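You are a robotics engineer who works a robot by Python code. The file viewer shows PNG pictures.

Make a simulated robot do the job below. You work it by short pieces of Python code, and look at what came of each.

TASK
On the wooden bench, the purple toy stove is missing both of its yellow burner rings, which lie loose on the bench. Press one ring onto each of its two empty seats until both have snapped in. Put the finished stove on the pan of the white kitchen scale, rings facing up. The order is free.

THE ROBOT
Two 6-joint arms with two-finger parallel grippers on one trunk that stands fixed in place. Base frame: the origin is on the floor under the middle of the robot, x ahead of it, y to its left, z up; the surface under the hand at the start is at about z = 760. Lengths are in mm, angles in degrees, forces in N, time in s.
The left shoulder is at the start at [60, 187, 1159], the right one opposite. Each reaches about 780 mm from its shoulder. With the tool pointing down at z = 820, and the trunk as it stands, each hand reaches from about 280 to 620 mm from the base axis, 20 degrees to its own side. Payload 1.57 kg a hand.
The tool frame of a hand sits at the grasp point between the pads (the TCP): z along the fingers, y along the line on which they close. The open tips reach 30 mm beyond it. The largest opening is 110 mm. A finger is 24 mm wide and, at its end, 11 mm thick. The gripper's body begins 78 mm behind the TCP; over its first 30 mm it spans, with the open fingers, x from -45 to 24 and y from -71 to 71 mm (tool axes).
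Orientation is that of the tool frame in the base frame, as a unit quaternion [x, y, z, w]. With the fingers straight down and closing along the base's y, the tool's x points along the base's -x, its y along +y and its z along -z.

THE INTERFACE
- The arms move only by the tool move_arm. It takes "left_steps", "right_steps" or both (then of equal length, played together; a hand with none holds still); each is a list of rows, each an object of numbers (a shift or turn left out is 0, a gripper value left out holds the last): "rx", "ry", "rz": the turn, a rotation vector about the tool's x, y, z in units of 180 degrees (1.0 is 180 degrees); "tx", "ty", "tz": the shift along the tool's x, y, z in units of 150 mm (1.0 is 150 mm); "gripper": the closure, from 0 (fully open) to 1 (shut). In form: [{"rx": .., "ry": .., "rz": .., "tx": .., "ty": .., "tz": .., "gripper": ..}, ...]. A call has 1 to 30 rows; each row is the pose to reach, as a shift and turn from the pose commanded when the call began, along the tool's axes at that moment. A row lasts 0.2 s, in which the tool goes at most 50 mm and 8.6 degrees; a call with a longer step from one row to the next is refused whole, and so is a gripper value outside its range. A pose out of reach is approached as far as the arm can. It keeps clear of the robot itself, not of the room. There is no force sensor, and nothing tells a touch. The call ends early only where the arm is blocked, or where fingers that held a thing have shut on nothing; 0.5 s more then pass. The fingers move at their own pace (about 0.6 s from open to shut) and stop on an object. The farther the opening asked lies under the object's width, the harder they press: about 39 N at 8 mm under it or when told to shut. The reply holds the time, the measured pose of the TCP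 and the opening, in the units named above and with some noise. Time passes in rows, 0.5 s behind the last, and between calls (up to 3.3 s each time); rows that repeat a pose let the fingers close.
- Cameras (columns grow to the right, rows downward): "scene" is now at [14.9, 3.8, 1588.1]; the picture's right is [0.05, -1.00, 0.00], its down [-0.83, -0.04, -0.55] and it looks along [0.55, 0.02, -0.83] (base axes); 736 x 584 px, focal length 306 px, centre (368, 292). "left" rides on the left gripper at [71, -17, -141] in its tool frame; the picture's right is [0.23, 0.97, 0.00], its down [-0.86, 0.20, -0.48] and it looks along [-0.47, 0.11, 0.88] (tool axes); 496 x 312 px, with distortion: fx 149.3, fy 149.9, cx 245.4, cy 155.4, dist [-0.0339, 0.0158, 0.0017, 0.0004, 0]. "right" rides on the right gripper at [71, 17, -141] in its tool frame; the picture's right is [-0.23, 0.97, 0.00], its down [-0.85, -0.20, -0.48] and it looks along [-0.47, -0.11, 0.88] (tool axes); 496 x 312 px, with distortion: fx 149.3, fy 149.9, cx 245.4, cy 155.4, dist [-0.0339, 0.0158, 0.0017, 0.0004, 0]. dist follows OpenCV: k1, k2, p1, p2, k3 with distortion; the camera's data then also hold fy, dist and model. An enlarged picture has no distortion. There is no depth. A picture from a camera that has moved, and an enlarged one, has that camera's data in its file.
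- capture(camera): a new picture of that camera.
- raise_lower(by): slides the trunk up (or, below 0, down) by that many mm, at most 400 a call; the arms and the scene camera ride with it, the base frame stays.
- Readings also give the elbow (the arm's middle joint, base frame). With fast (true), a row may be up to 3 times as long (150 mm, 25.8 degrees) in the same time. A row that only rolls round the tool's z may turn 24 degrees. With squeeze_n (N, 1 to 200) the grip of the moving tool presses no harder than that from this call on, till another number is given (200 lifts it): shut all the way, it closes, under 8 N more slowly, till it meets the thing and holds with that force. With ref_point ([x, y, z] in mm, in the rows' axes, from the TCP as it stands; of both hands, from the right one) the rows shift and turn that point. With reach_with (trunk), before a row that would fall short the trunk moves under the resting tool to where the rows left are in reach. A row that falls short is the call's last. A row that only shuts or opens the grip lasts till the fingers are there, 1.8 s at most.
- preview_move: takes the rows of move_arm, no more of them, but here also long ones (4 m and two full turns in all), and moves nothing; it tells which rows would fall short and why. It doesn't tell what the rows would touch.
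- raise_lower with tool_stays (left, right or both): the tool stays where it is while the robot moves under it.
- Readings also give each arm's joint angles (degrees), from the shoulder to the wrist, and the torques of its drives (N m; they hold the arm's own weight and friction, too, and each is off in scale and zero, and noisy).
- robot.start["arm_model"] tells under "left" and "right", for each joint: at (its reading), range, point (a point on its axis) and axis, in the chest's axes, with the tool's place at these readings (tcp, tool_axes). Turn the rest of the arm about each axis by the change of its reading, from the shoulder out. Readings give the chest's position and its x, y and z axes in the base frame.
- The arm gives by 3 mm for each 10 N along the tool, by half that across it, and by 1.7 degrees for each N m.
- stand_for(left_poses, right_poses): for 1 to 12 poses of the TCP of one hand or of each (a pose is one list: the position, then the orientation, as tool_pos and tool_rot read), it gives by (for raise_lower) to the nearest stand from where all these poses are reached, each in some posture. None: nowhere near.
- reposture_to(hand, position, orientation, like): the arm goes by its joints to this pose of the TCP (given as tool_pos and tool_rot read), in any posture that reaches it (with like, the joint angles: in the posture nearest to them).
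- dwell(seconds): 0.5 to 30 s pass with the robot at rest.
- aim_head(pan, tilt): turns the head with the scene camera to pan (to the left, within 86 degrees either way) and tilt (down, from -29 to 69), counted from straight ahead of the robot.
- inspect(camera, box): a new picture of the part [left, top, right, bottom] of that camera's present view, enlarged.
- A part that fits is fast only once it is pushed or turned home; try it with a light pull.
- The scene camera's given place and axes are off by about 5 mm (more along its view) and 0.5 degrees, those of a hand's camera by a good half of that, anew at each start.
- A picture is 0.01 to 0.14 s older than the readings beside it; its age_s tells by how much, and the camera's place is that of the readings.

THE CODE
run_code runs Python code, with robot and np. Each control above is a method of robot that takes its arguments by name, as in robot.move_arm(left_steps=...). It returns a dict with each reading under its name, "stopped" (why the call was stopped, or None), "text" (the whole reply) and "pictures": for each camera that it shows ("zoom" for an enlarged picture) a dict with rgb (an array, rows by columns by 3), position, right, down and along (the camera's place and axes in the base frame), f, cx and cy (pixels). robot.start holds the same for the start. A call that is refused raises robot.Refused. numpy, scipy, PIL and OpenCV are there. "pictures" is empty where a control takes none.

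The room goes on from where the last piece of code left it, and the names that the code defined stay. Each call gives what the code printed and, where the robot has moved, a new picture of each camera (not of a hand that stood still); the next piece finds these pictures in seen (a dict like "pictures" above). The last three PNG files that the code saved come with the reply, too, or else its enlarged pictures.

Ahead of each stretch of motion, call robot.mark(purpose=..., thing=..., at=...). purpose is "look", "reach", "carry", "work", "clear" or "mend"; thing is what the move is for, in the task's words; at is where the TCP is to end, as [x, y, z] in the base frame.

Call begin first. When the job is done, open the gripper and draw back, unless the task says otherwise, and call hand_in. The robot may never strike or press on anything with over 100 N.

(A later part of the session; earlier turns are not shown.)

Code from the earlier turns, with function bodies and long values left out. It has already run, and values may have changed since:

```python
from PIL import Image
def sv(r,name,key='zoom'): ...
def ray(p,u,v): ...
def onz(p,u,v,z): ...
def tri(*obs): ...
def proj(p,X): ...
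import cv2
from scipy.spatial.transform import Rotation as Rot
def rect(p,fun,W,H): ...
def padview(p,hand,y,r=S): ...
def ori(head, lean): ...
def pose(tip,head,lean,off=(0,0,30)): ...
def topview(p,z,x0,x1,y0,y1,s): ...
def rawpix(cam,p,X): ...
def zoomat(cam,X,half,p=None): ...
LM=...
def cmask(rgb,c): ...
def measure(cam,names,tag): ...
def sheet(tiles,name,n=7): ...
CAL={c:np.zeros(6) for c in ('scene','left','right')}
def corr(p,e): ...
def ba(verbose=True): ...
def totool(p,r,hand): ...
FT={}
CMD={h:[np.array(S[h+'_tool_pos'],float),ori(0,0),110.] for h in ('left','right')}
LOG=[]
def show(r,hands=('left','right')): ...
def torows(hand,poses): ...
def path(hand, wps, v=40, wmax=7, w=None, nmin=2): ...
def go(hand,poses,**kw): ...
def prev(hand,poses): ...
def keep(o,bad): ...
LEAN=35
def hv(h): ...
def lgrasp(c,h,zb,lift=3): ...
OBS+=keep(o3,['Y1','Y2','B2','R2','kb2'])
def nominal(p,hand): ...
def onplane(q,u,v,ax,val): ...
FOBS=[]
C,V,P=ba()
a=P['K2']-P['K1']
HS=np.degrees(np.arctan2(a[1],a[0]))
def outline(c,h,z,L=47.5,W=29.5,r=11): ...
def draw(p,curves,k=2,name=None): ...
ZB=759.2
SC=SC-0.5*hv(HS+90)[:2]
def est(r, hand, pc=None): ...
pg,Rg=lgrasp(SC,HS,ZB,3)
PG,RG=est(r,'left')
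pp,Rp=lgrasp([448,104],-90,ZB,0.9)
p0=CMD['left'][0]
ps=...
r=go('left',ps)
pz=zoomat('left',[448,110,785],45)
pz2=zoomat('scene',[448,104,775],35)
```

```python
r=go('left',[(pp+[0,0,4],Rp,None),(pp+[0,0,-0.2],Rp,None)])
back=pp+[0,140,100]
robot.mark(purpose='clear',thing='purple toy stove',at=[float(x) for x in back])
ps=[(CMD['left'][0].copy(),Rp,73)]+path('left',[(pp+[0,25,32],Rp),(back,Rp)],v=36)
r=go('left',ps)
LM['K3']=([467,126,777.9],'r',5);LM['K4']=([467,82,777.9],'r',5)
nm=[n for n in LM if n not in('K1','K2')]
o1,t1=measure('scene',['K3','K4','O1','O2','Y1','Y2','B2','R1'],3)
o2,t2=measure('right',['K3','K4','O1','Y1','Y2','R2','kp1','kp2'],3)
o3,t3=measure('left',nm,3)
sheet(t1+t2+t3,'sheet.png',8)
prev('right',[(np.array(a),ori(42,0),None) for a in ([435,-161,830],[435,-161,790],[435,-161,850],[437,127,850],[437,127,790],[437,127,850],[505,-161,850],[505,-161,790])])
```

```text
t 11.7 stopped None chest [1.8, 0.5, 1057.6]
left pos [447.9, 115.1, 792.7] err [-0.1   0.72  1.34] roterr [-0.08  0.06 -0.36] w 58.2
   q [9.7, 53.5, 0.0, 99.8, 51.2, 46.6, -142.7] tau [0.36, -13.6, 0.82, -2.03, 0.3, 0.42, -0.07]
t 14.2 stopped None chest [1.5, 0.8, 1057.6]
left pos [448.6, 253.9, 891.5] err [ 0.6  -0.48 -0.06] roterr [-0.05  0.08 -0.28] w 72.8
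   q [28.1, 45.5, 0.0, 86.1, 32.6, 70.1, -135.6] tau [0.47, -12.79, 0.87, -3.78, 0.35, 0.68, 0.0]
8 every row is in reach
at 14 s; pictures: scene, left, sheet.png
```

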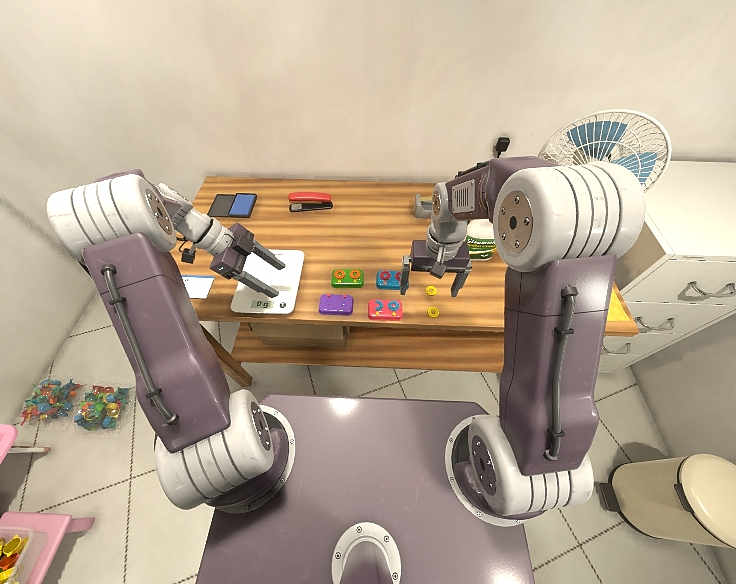

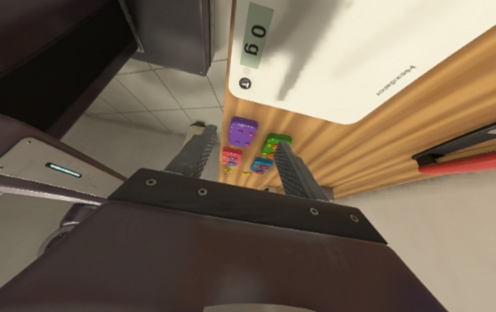

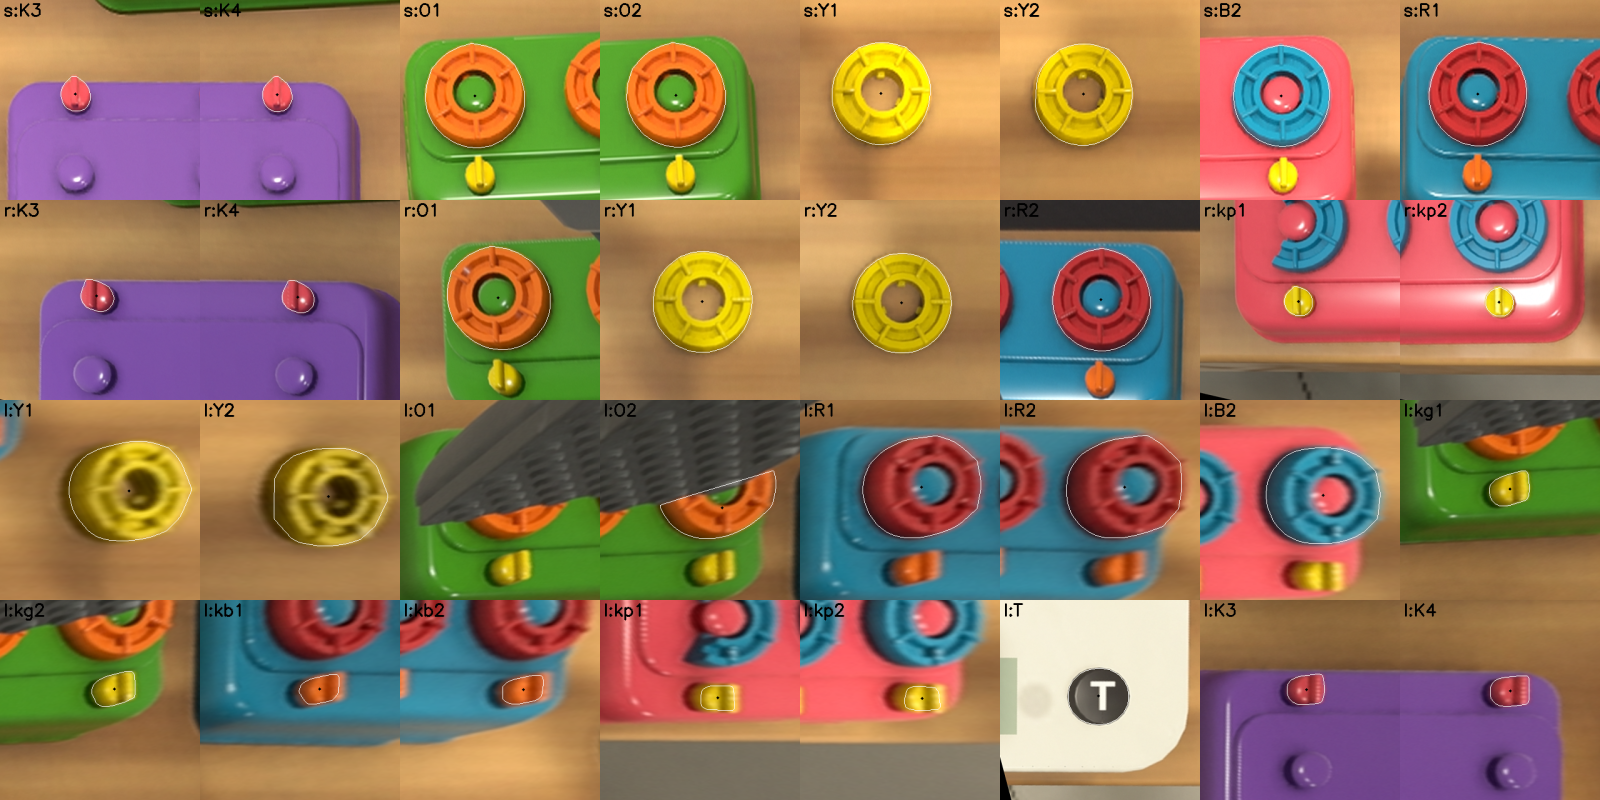

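```python
OBS+=o1+o2+keep(o3,['O1','O2','Y1','Y2','kp1','kp2','kb1','kb2','R2','kg1'])
C,V,P=ba()
for n in P: LM[n]=(list(P[n]),)+LM[n][1:]
rs=np.array([x['right_tool_pos'] for x in LOG]);print(rs.mean(0),rs.std(0))
print(np.degrees((Rot.from_quat([x['right_tool_rot'] for x in LOG])*ori(0,0).inv()).as_rotvec()))
CMD['right'][0]=rs.mean(0)
HR=42;RR=ori(HR,0)
def rgrasp(Y,gap): return np.r_[Y[0],Y[1],ZB+30+gap]-2.5*hv(HR)
robot.mark(purpose='reach',thing='yellow burner ring',at=[float(x) for x in rgrasp(P['Y2'],1)])
r=go('right',path('right',[(rgrasp(P['Y2'],13),RR)],v=25,w=44))
print(est(r,'right')[0])
o2,t2=measure('right',nm,4)
sheet(t2,'sheet.png',8)
pz=zoomat('right',P['Y2']+[0,0,5],28);draw(pz,[],name='a.png');
pz2=zoomat('scene',P['Y2']+[0,0,5],24);draw(pz2,[],1,name='b.png');
```

```text
rms 0.38165572675449616 max 1.4653213558028764
scene [-0.21  3.79  6.6   0.17  0.47  0.24] [1.73 1.38 0.97 0.1  0.12 0.08]
left [-0.89 -1.57  5.77  0.05 -0.06 -0.1 ] [0.31 0.37 0.49 0.07 0.07 0.07]
right [ 0.92 -0.51  1.77 -0.08  0.18 -0.18] [0.46 0.54 0.55 0.12 0.1  0.08]
('left', 0) [-0.14  0.08 -0.04 -0.04  0.01  0.05]
('left', 1) [ 0.42 -0.06  0.03 -0.02  0.01  0.02]
('left', 2) [-0.2   0.04  0.12  0.01 -0.04 -0.04]
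('left', 3) [-0.09 -0.09 -0.01  0.05 -0.   -0.01]
('right', 0) [ 0.05  0.12  0.12 -0.06  0.01 -0.1 ]
('right', 1) [ 0.3  -0.06 -0.11  0.03  0.1   0.02]
('right', 3) [-0.33  0.13  0.03 -0.03 -0.09  0.04]
('scene', 0) [ 0.01  0.03 -0.03  0.    0.01  0.01]
('scene', 1) [-0.01  0.01  0.01  0.01  0.01 -0.  ]
('scene', 3) [-0.01 -0.01  0.03  0.   -0.    0.  ]
B2 [442.17 -52.28 778.86] [0.35 0.36 0.5 ]
K1 [652.39 122.86 778.28] [0.47 0.41 0.49]
K2 [678.99  87.72 778.29] [0.53 0.46 0.49]
K3 [468.12 126.14 778.26] [0.34 0.37 0.48]
K4 [467.73  82.08 778.27] [0.34 0.36 0.49]
O1 [541.21 101.76 778.85] [0.31 0.32 0.49]
O2 [543.34  57.68 778.83] [0.32 0.33 0.49]
R1 [542.3  -28.61 778.83] [0.35 0.36 0.49]
R2 [541.37 -72.62 778.83] [0.38 0.39 0.49]
T [431.83 244.77 778.86] [0.33 0.34 0.51]
Y1 [ 506.44 -160.46  761.89] [0.46 0.47 0.57]
Y2 [ 436.32 -160.32  761.83] [0.44 0.45 0.57]
kb1 [517.34 -28.06 778.27] [0.37 0.38 0.49]
kb2 [516.45 -72.12 778.25] [0.4  0.4  0.49]
kg1 [516.26 100.48 778.27] [0.33 0.34 0.49]
kg2 [518.39  56.46 778.27] [0.32 0.32 0.48]
kp1 [416.59  -8.63 778.3 ] [0.33 0.34 0.48]
kp2 [417.17 -52.64 778.3 ] [0.36 0.37 0.49]
[ 431.47 -128.22  895.93] [0.21 1.   0.26]
[[0.11 0.11 0.  ]
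 [0.11 0.11 0.  ]
 [0.11 0.11 0.  ]
 [0.11 0.11 0.  ]
 [0.11 0.11 0.  ]
 [0.   0.11 0.  ]]
t 17.1 stopped None chest [1.6, 0.8, 1057.6]
right pos [434.7, -161.8, 804.5] err [0.24 0.19 2.3 ] roterr [ 0.19 -0.17 -0.16] w 43.8
   q [-3.8, 42.2, 0.0, 107.4, 0.2, 30.2, -38.3] tau [0.12, -12.02, 0.29, -3.69, 0.03, 0.18, -0.01]
[ 434.28 -161.86  803.54]
at 17 s; pictures: scene, right, sheet.png, a.png, b.png
```

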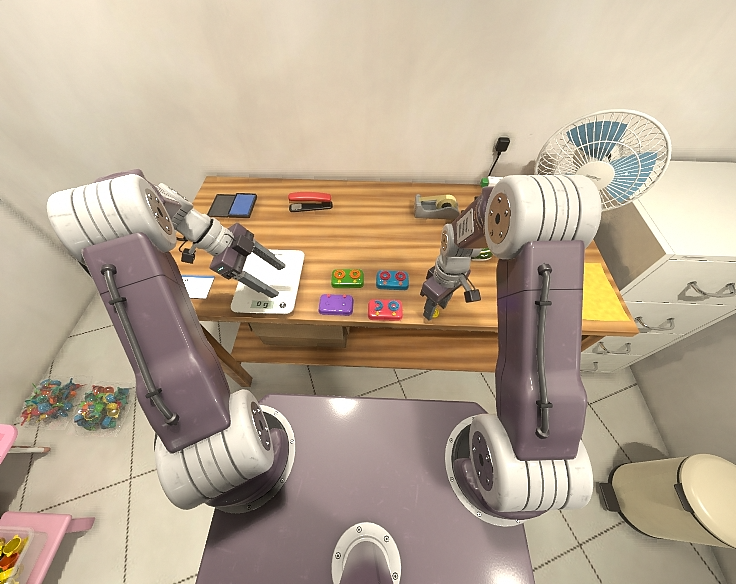

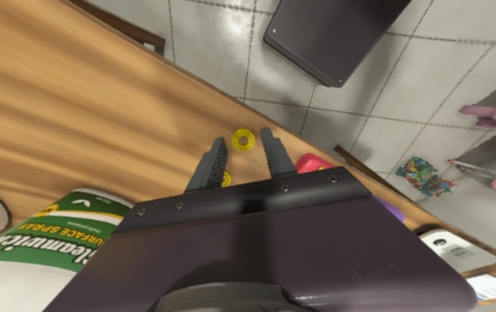

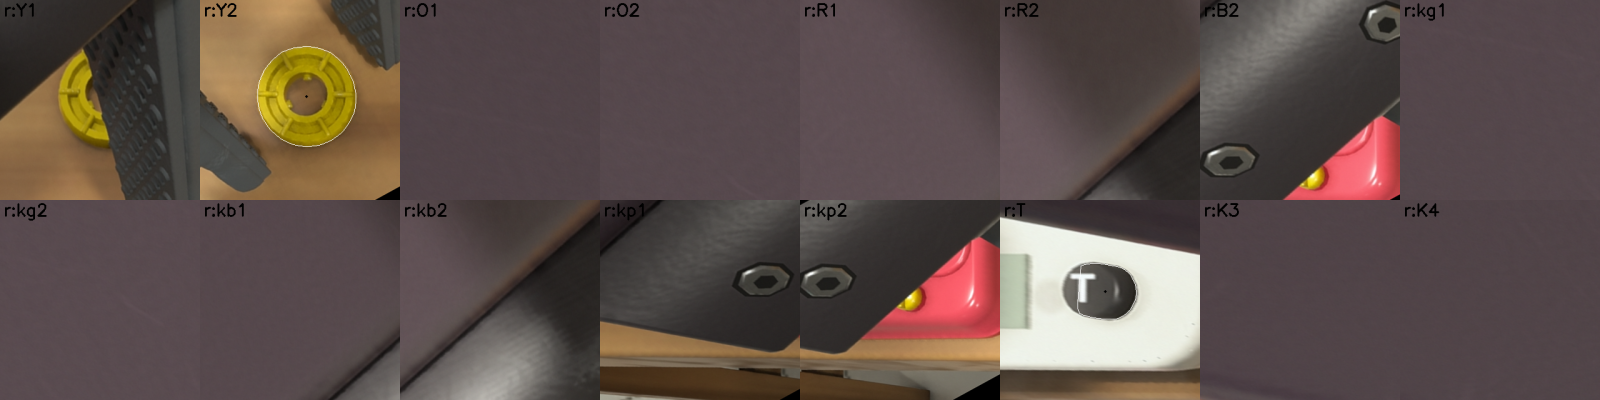

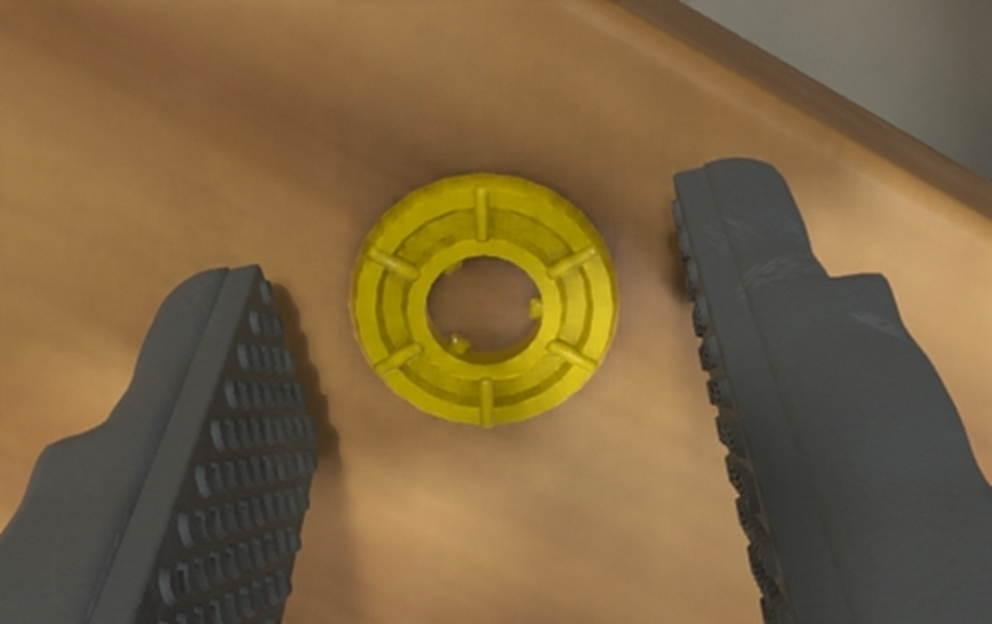

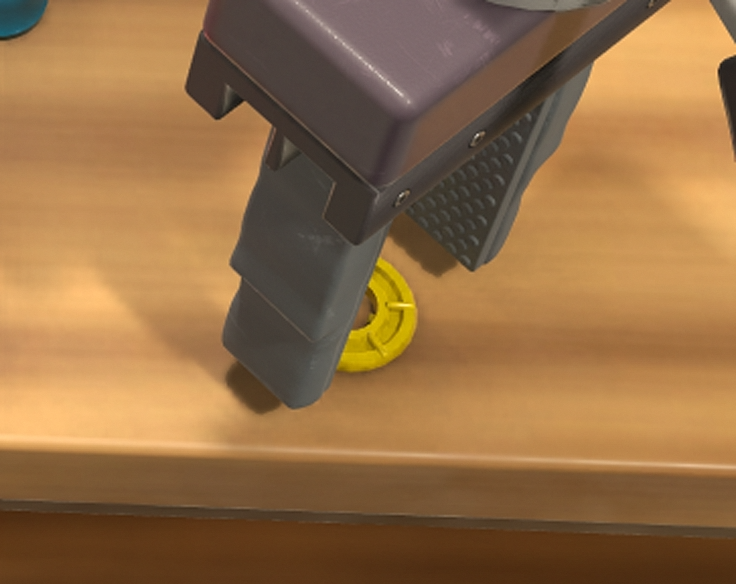

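```python
OBS+=[o for o in o2 if o['n']=='Y2']
for u,v,x,y in [(129.5,132,11.5,-23.3),(336.5,87,11.5,23.3)]: FOBS.append(dict(cam='right',p=nominal(pz,'right'),uv=np.array([u,v]),X=np.array([x,y,30.]),s=0.5))
C,V,P=ba(False);print(C,V['right',4],P['Y2'],P['Y1'],P['K3'],P['K4'])
def circ(c,r,n=48):
    t=np.linspace(0,2*np.pi,n,endpoint=False);return np.array(c,float)+np.stack([r*np.cos(t),r*np.sin(t),0*t],1)
ims=[]
for o in OBS:
    if (o['n'],o['cam'],o['tag']) in (('Y2','right',4),('Y1','left',1),('Y1','left',2),('O1','left',2)):
        q=corr(o['p'],CAL[o['cam']]+V[o['cam'],o['tag']]);X=P[o['n']]
        im=draw(q,[circ(X+[0,0,-2.5],15.5),circ(X+[0,0,2.5],15),circ(X+[0,0,2.5],6.7)],k=4)
        u,v=(proj(q,X)*4).astype(int);ims.append(np.array(Image.fromarray(im).crop((u-350,v-330,u+350,v+330))))
sheet(ims,'sheet.png',2)
o=[o for o in o2 if o['n']=='Y2'][0]
q=corr(nominal(o['p'],'right'),CAL['right']);print(onplane(q,*o['uv'],2,803.5-761.8))
q=corr(nominal(pz,'right'),CAL['right']);print(onplane(q,129.5,132,2,30),onplane(q,336.5,87,2,30))
```

```text
{'scene': array([-0.49,  3.91,  6.43,  0.18,  0.49,  0.22]), 'left': array([-0.92, -1.64,  5.77,  0.03, -0.05, -0.12]), 'right': array([ 1.07, -0.54,  1.64, -0.1 ,  0.17, -0.21])} [ 0.25 -0.01  0.    0.    0.06  0.01] [ 436.51 -160.52  761.7 ] [ 506.68 -160.64  761.76] [468.18 126.08 778.17] [467.81  82.03 778.18]
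[-3.38 -1.39 41.7 ]
[ 11.39 -22.92  30.  ] [11.32 22.82 30.  ]
at 17 s; pictures: sheet.png
```

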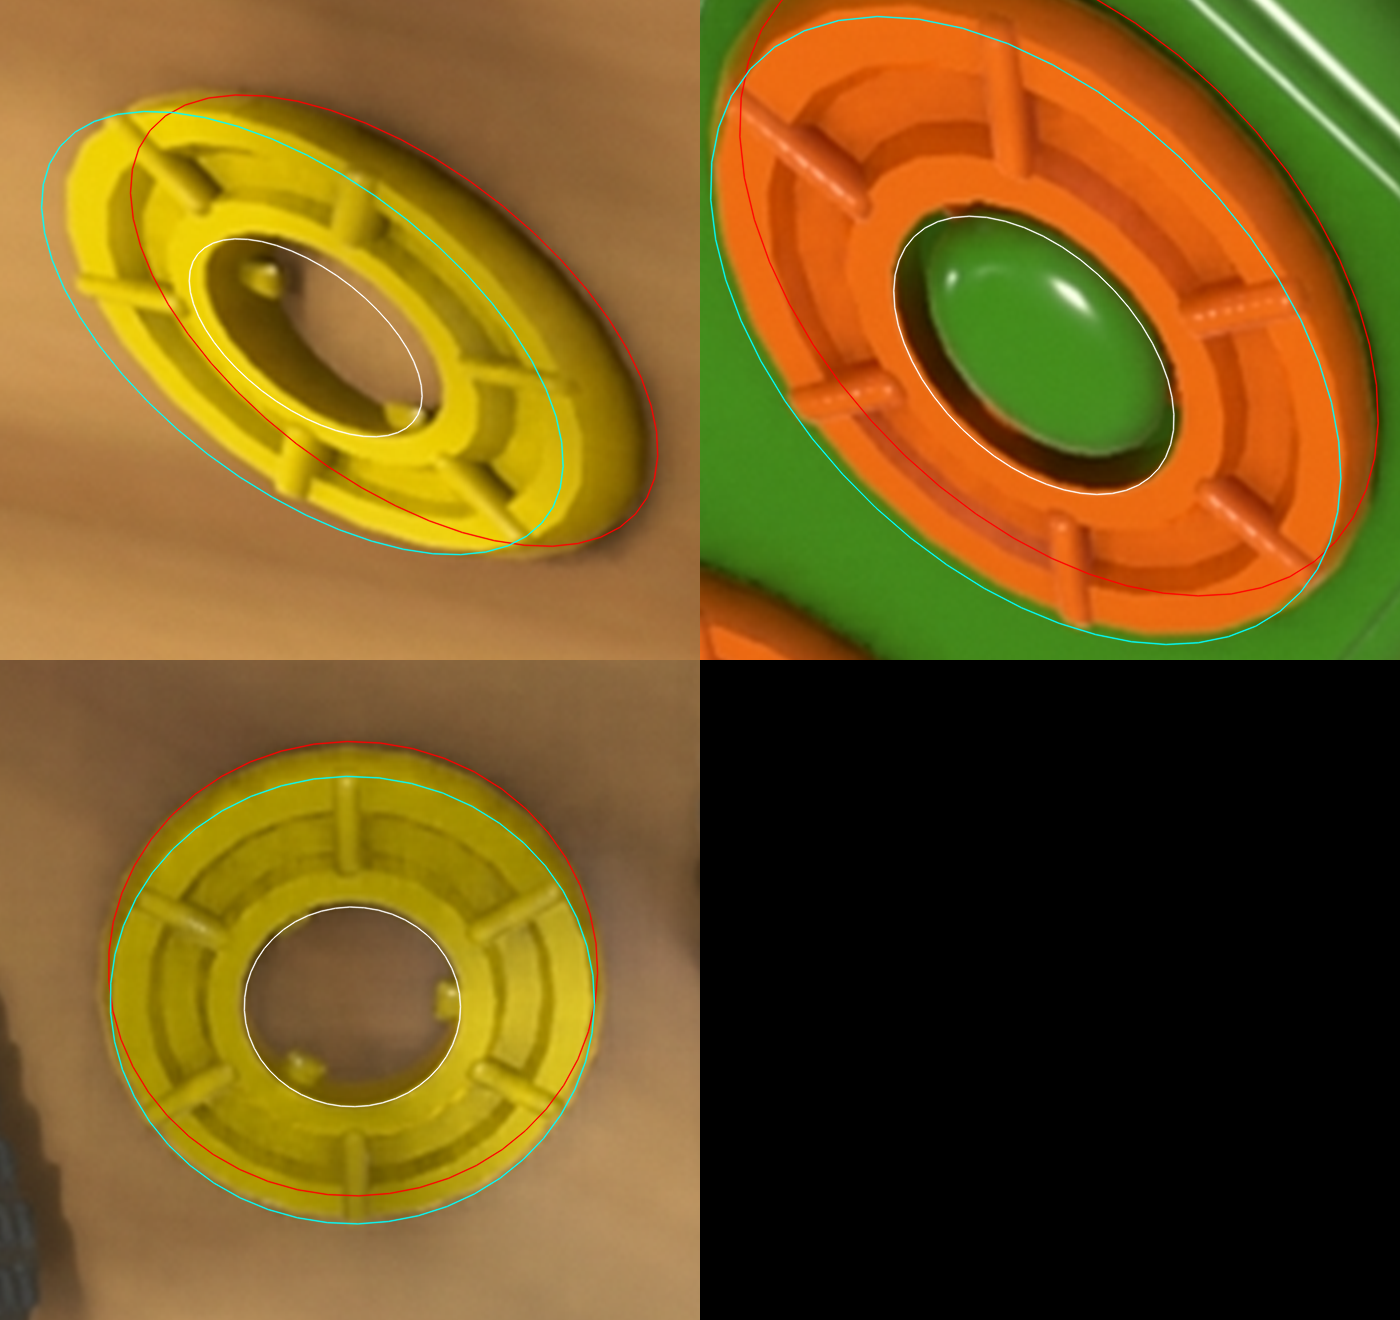

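```python
ZB=759.4
tg=CMD['right'][0]+RR.apply([-0.7,-1.2,13.2])
r=go('right',path('right',[(tg,RR)],v=6))
print(est(r,'right')[0])
def ringfit(p):
    # outer outline of the yellow ring nearest the picture centre
    m=cv2.morphologyEx(cmask(p['rgb'],'y').astype(np.uint8),cv2.MORPH_OPEN,np.ones((3,3),np.uint8))
    cs,_=cv2.findContours(m,cv2.RETR_EXTERNAL,cv2.CHAIN_APPROX_NONE)
    k=max(cs,key=cv2.contourArea);M=cv2.moments(cv2.convexHull(k))
    return M['m10']/M['m00'],M['m01']/M['m00'],M['m00']
BOX=[204,120,287,172]
def hand_zoom(): return robot.inspect(camera='right',box=BOX)['pictures']['zoom']
pz=hand_zoom();q=corr(nominal(pz,'right'),CAL['right'])
u,v,A=ringfit(pz);print(u,v,A,pz['f'],[onplane(q,u,v,2,z) for z in (27,28,29)])
draw(pz,[],name='a.png');
pz2=zoomat('scene',P['Y2']+[0,0,5],24);draw(pz2,[],1,name='b.png');
pz3=zoomat('left',P['Y2']+[0,0,5],12);draw(pz3,[],2,name='c.png');
```

```text
t 17.9 stopped None chest [1.8, 0.8, 1057.6]
right pos [435.2, -163.1, 789.9] err [-0.59 -0.68  0.9 ] roterr [ 0.19 -0.17 -0.16] w 43.8
   q [-3.6, 44.5, 0.0, 106.8, 0.3, 28.5, -38.5] tau [0.41, -12.29, 0.37, -3.04, -0.03, 0.22, 0.0]
[ 435.24 -162.97  789.84]
244.6320321979225 140.34355301707555 16895.5 887.2 [array([-1.85,  1.08, 27.  ]), array([-2.29,  0.98, 28.  ]), array([-2.72,  0.88, 29.  ])]
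at 18 s; pictures: scene, right, a.png, b.png, c.png
```

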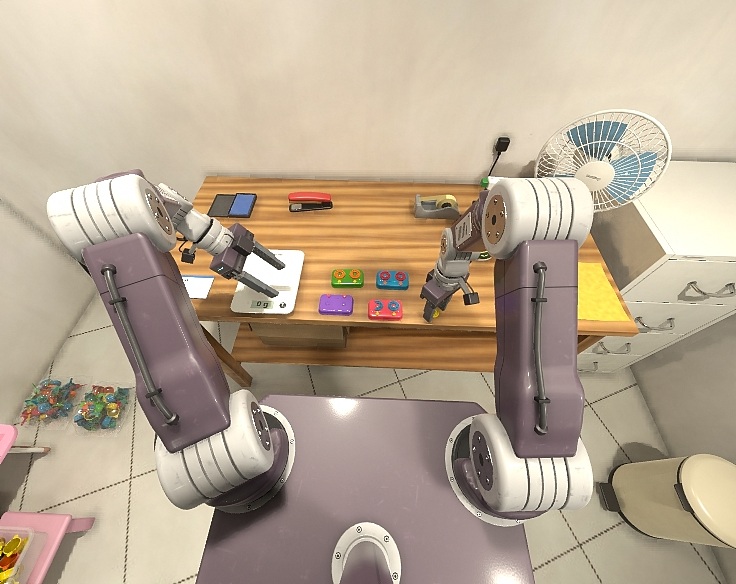

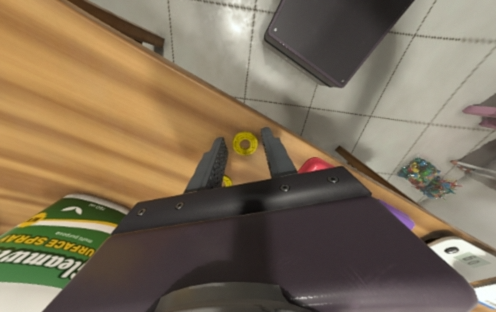

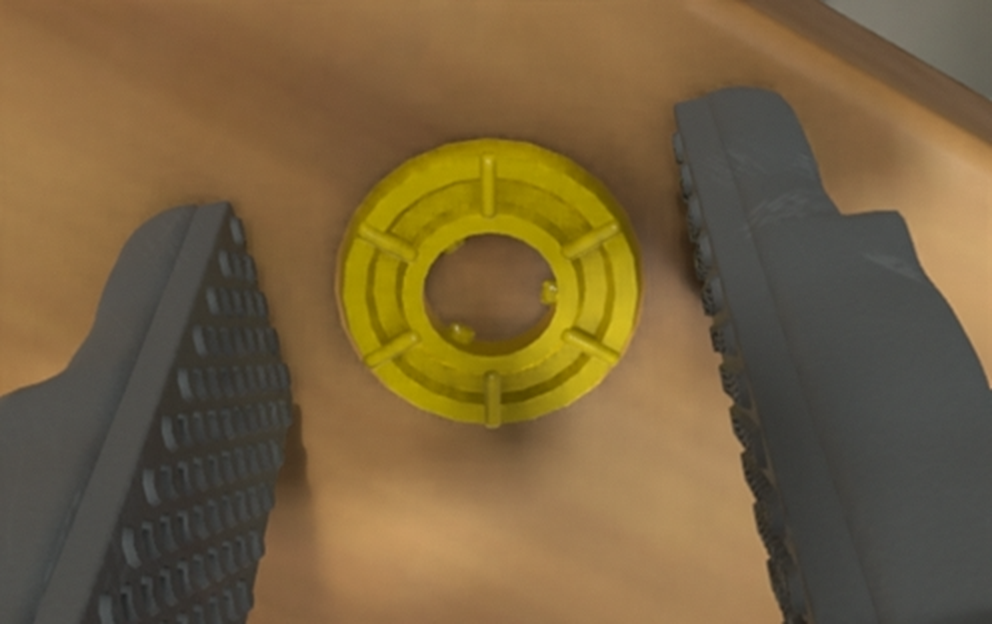

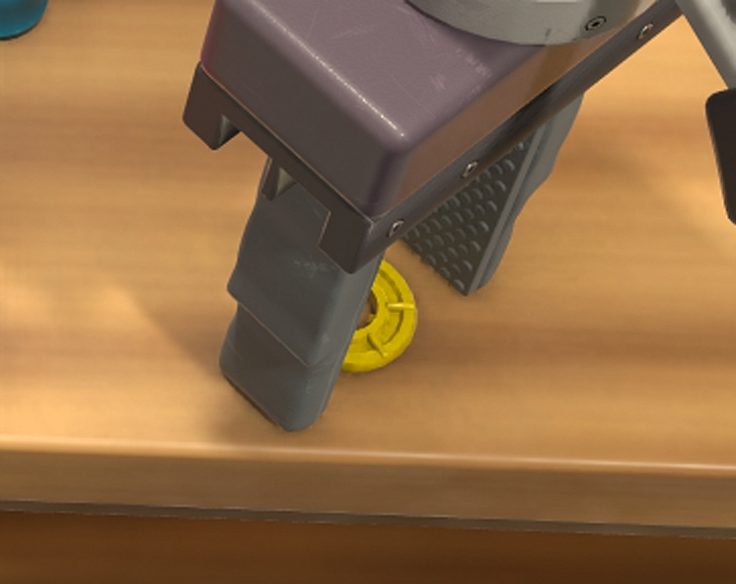

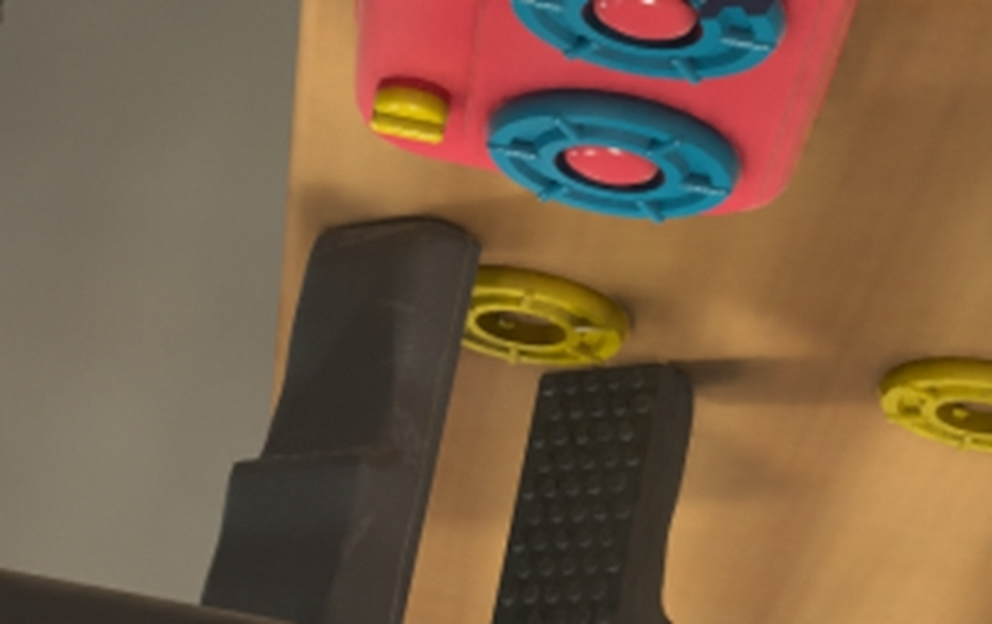

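```python
r=go('right',[(CMD['right'][0].copy(),RR,22)],squeeze_n=40)
print(est(r,'right')[0])
pz=hand_zoom();q=corr(nominal(pz,'right'),CAL['right'])
u,v,A=ringfit(pz);print(u,v,A,pz['f'],[onplane(q,u,v,2,z) for z in (27,28,29)])
draw(pz,[],name='a.png');
pz3=zoomat('left',P['Y2']+[0,0,5],12);draw(pz3,[],2,name='c.png');
a=P['K4']-P['K3'];h=np.degrees(np.arctan2(a[1],a[0]));print(h)
PEG=[np.r_[(P[k]-24.95*hv(h+90))[:2],779.5] for k in ('K3','K4')];print(PEG)
pl=corr(zoomat('left',[448,104,780],18),CAL['left']+V['left',3]);psn=corr(zoomat('scene',[448,104,780],16),CAL['scene'])
cs=[circ(g,5.7) for g in PEG]
Image.fromarray(np.hstack([draw(pl,cs)[:584],draw(psn,cs,1)])).save('b.png')
```

```text
t 18.4 stopped None chest [1.7, 0.8, 1057.6]
right pos [434.8, -162.7, 790.3] err [-0.99 -0.28  1.3 ] roterr [ 0.26 -0.02 -0.16] w 29.7
   q [-3.7, 44.5, 0.0, 106.8, 0.2, 28.6, -38.3] tau [-0.07, -12.04, 0.13, -3.43, 0.02, 0.16, -0.03]
[ 434.14 -162.72  790.39]
239.37106095300402 143.21831663048542 16813.5 887.2 [array([-2.24, -0.11, 27.  ]), array([-2.68, -0.22, 28.  ]), array([-3.11, -0.33, 29.  ])]
-90.48721336704507
[array([443.23, 126.29, 779.5 ]), array([442.86,  82.24, 779.5 ])]
at 18 s; pictures: scene, right, a.png, c.png, b.png
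```

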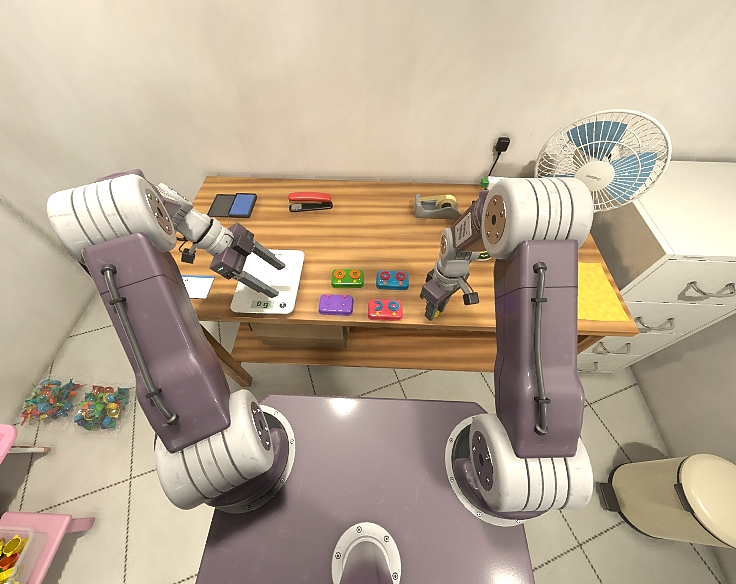

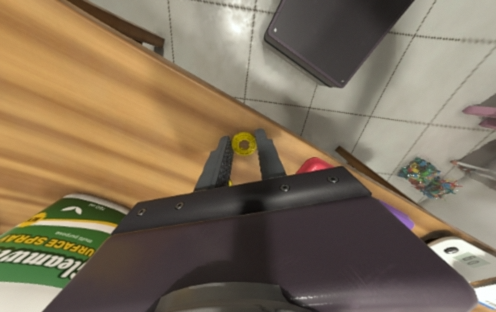

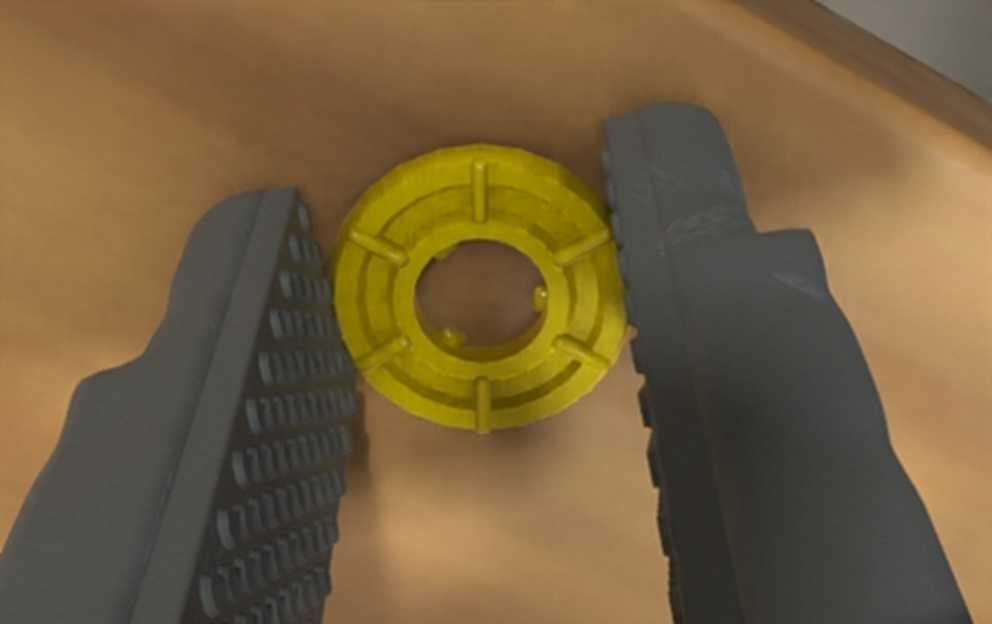

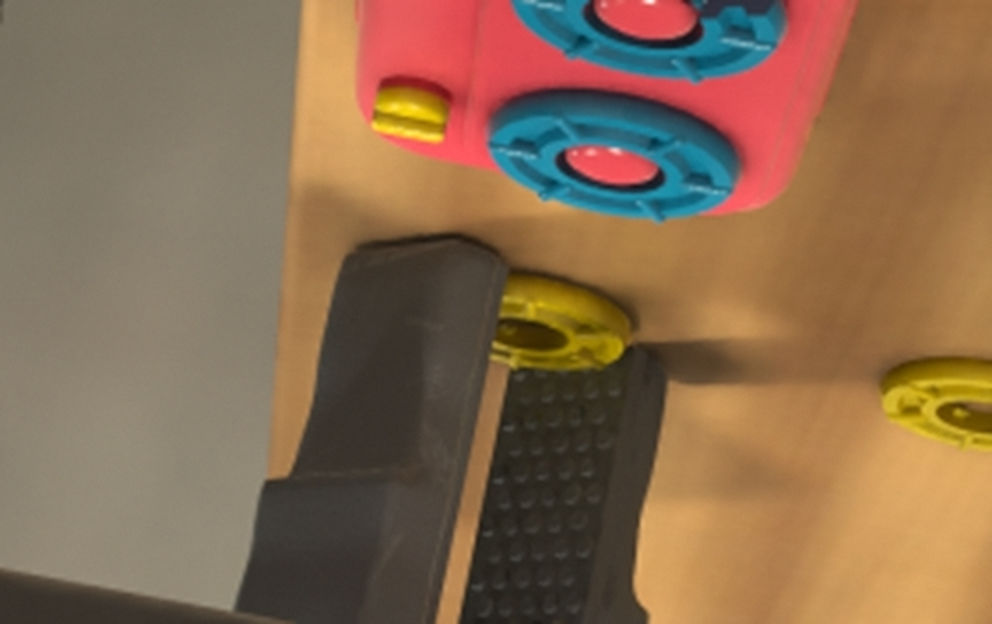

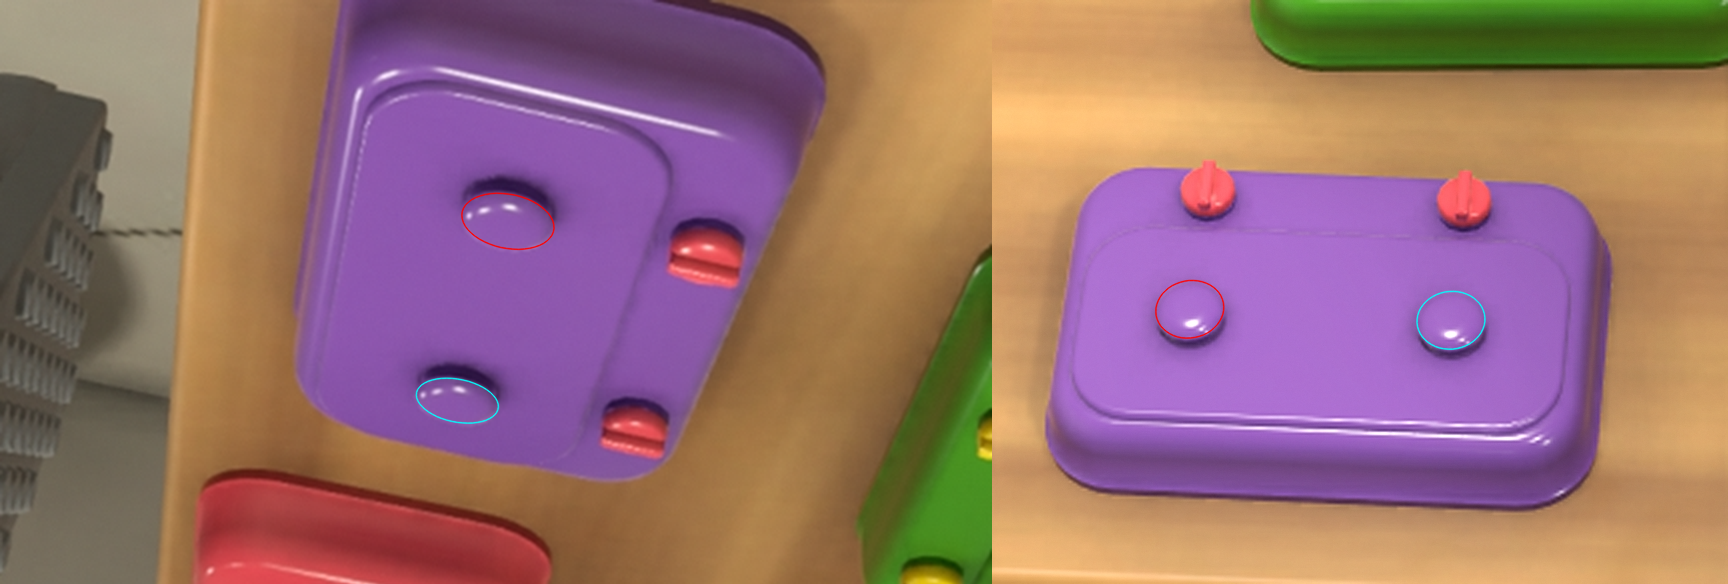

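```python
RING_T=np.array([-2.7,-0.2,28.3])
def over(peg,z): return np.r_[(peg-RR.apply(RING_T))[:2],z]
robot.mark(purpose='carry',thing='yellow burner ring',at=[float(x) for x in over(PEG[0],807)])
p0=CMD['right'][0];tg=over(PEG[0],814.5)
ps=path('right',[(p0+[0,12,32],RR),(np.array([438,-30,838]),RR),(tg+[0,-14,14],RR),(tg,RR)],v=36)
r=go('right',ps)
def look3(peg,r=None):
    global pz,pl,psn
    if r is not None:
        pe,Re=est(r,'right');print('est',pe,'ring',pe+Re.apply(RING_T))
    pz=hand_zoom();q=corr(nominal(pz,'right'),CAL['right'])
    u,v,A=ringfit(pz);print('ring px',round(u,1),round(v,1),A,onplane(q,u,v,2,28.3))
    pl=corr(zoomat('left',peg,12),CAL['left']+V['left',3]);psn=corr(zoomat('scene',peg,14),CAL['scene'])
    draw(pz,[],name='a.png');draw(pl,[],name='b.png');draw(psn,[],1,name='c.png')
look3(PEG[0],r)
```

```text
t 21.4 stopped None chest [1.9, 1.0, 1057.7]
right pos [440.5, 125.4, 817.1] err [-0.59  0.76  2.6 ] roterr [ 0.26 -0.02 -0.16] w 29.7
   q [-39.4, 59.5, 0.0, 65.0, 0.1, 55.4, -2.5] tau [-0.04, -15.46, 0.01, -4.64, 0.04, 0.15, -0.04]
est [439.98 125.41 816.63] ring [442.12 127.13 788.33]
ring px 239.6 143.1 16159.5 [-2.8 -0.2 28.3]
at 21 s; pictures: scene, right, a.png, b.png, c.png
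```

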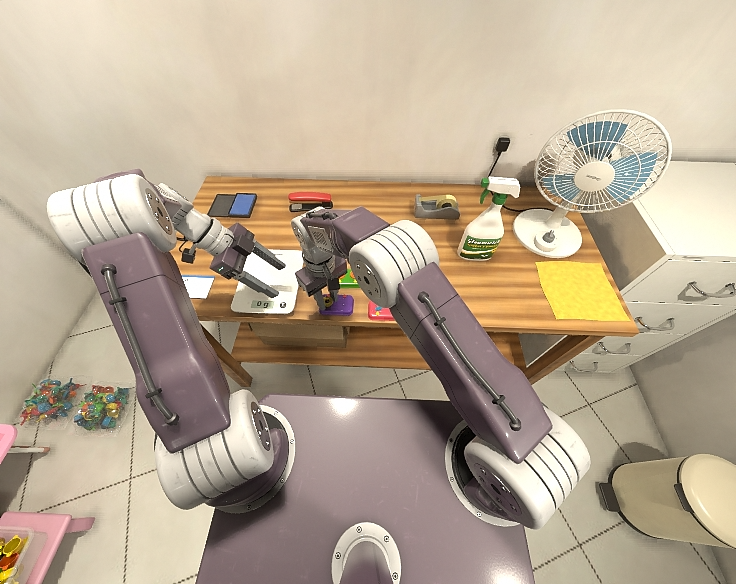

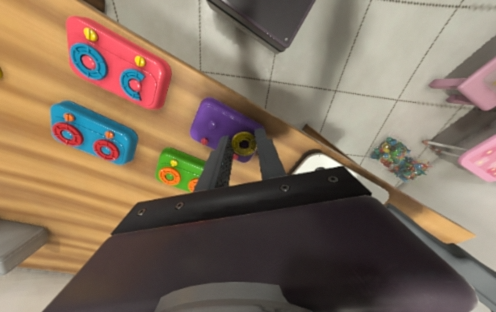

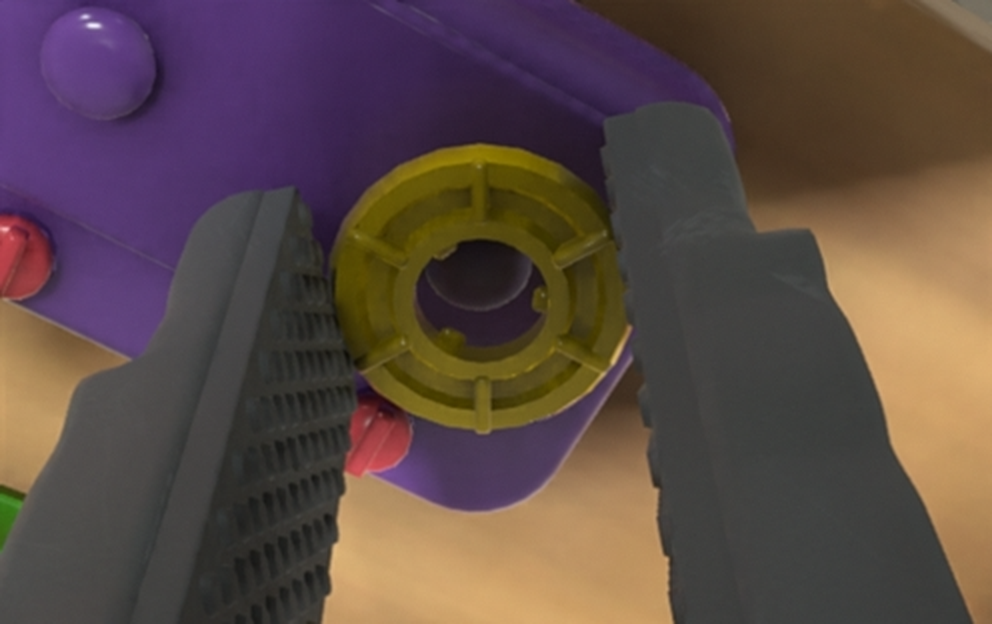

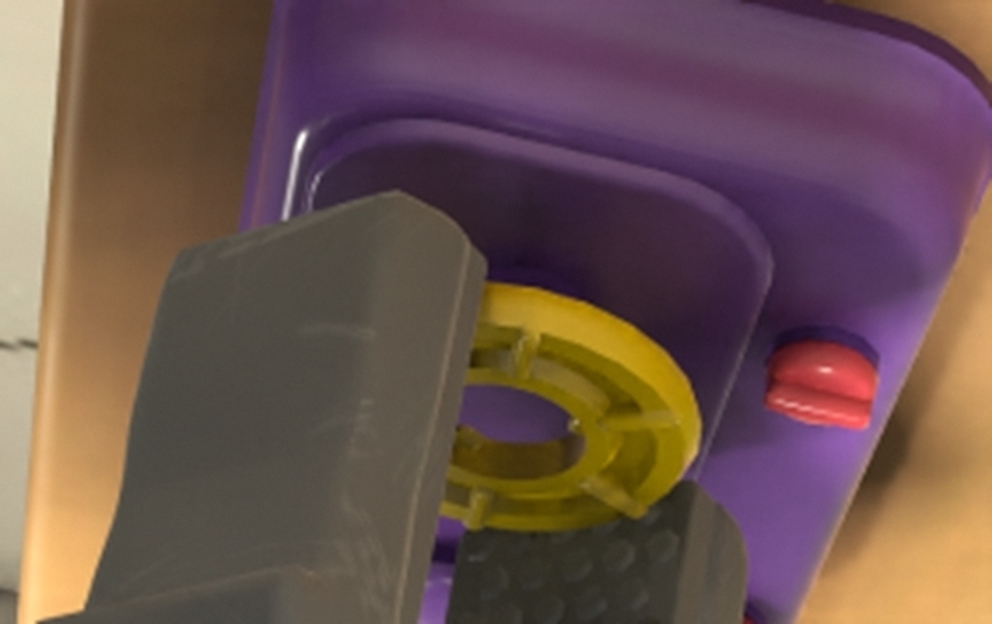

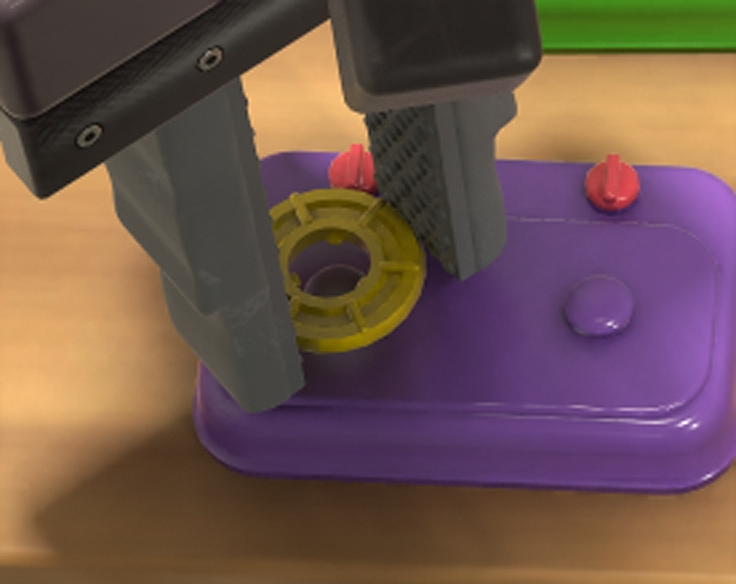

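```python
X,e=tri((pl,512/2-.25,432/2-.25),(psn,330,262));print(X,e)
for g in PEG: g[2]=779.3
cs=[circ(X,6.9),circ(X-[0,0,4.2],15.9),circ(PEG[0],5.7),circ(PEG[1],5.7)]
draw(pl,cs,name='b.png');draw(psn,cs,2,name='c.png')
q=corr(nominal(pz,'right'),CAL['right'])
Xt=onplane(q,481/2-.25,300/2-.25,2,26.3);print(Xt)
zt=26.3+X[2]-779.3
g0=onplane(q,478/2-.25,259/2-.25,2,zt);g1=onplane(q,98/2-.25,64/2-.25,2,zt);print(g0,g1,np.linalg.norm(g1-g0),RR.apply(g0-Xt),RR.apply(g1-Xt),PEG[0]-X,PEG[1]-X)
draw(q,[circ(Xt,6.9),circ(Xt+[0,0,4.2],15.9),circ(g0,5.7),circ(g1,5.7)],name='a.png');
```

```text
[443.46 126.43 789.19] [0.29, 0.29]
[-3.4  -0.19 26.3 ]
[-3.04 -0.5  36.19] [ 26.41 -33.1   36.19] 43.940132955736914 [-0.05 -0.46 -9.89] [ -0.13 -44.41  -9.89] [-0.23 -0.14 -9.89] [ -0.6  -44.2   -9.89]
at 21 s; pictures: b.png, c.png, a.png
```

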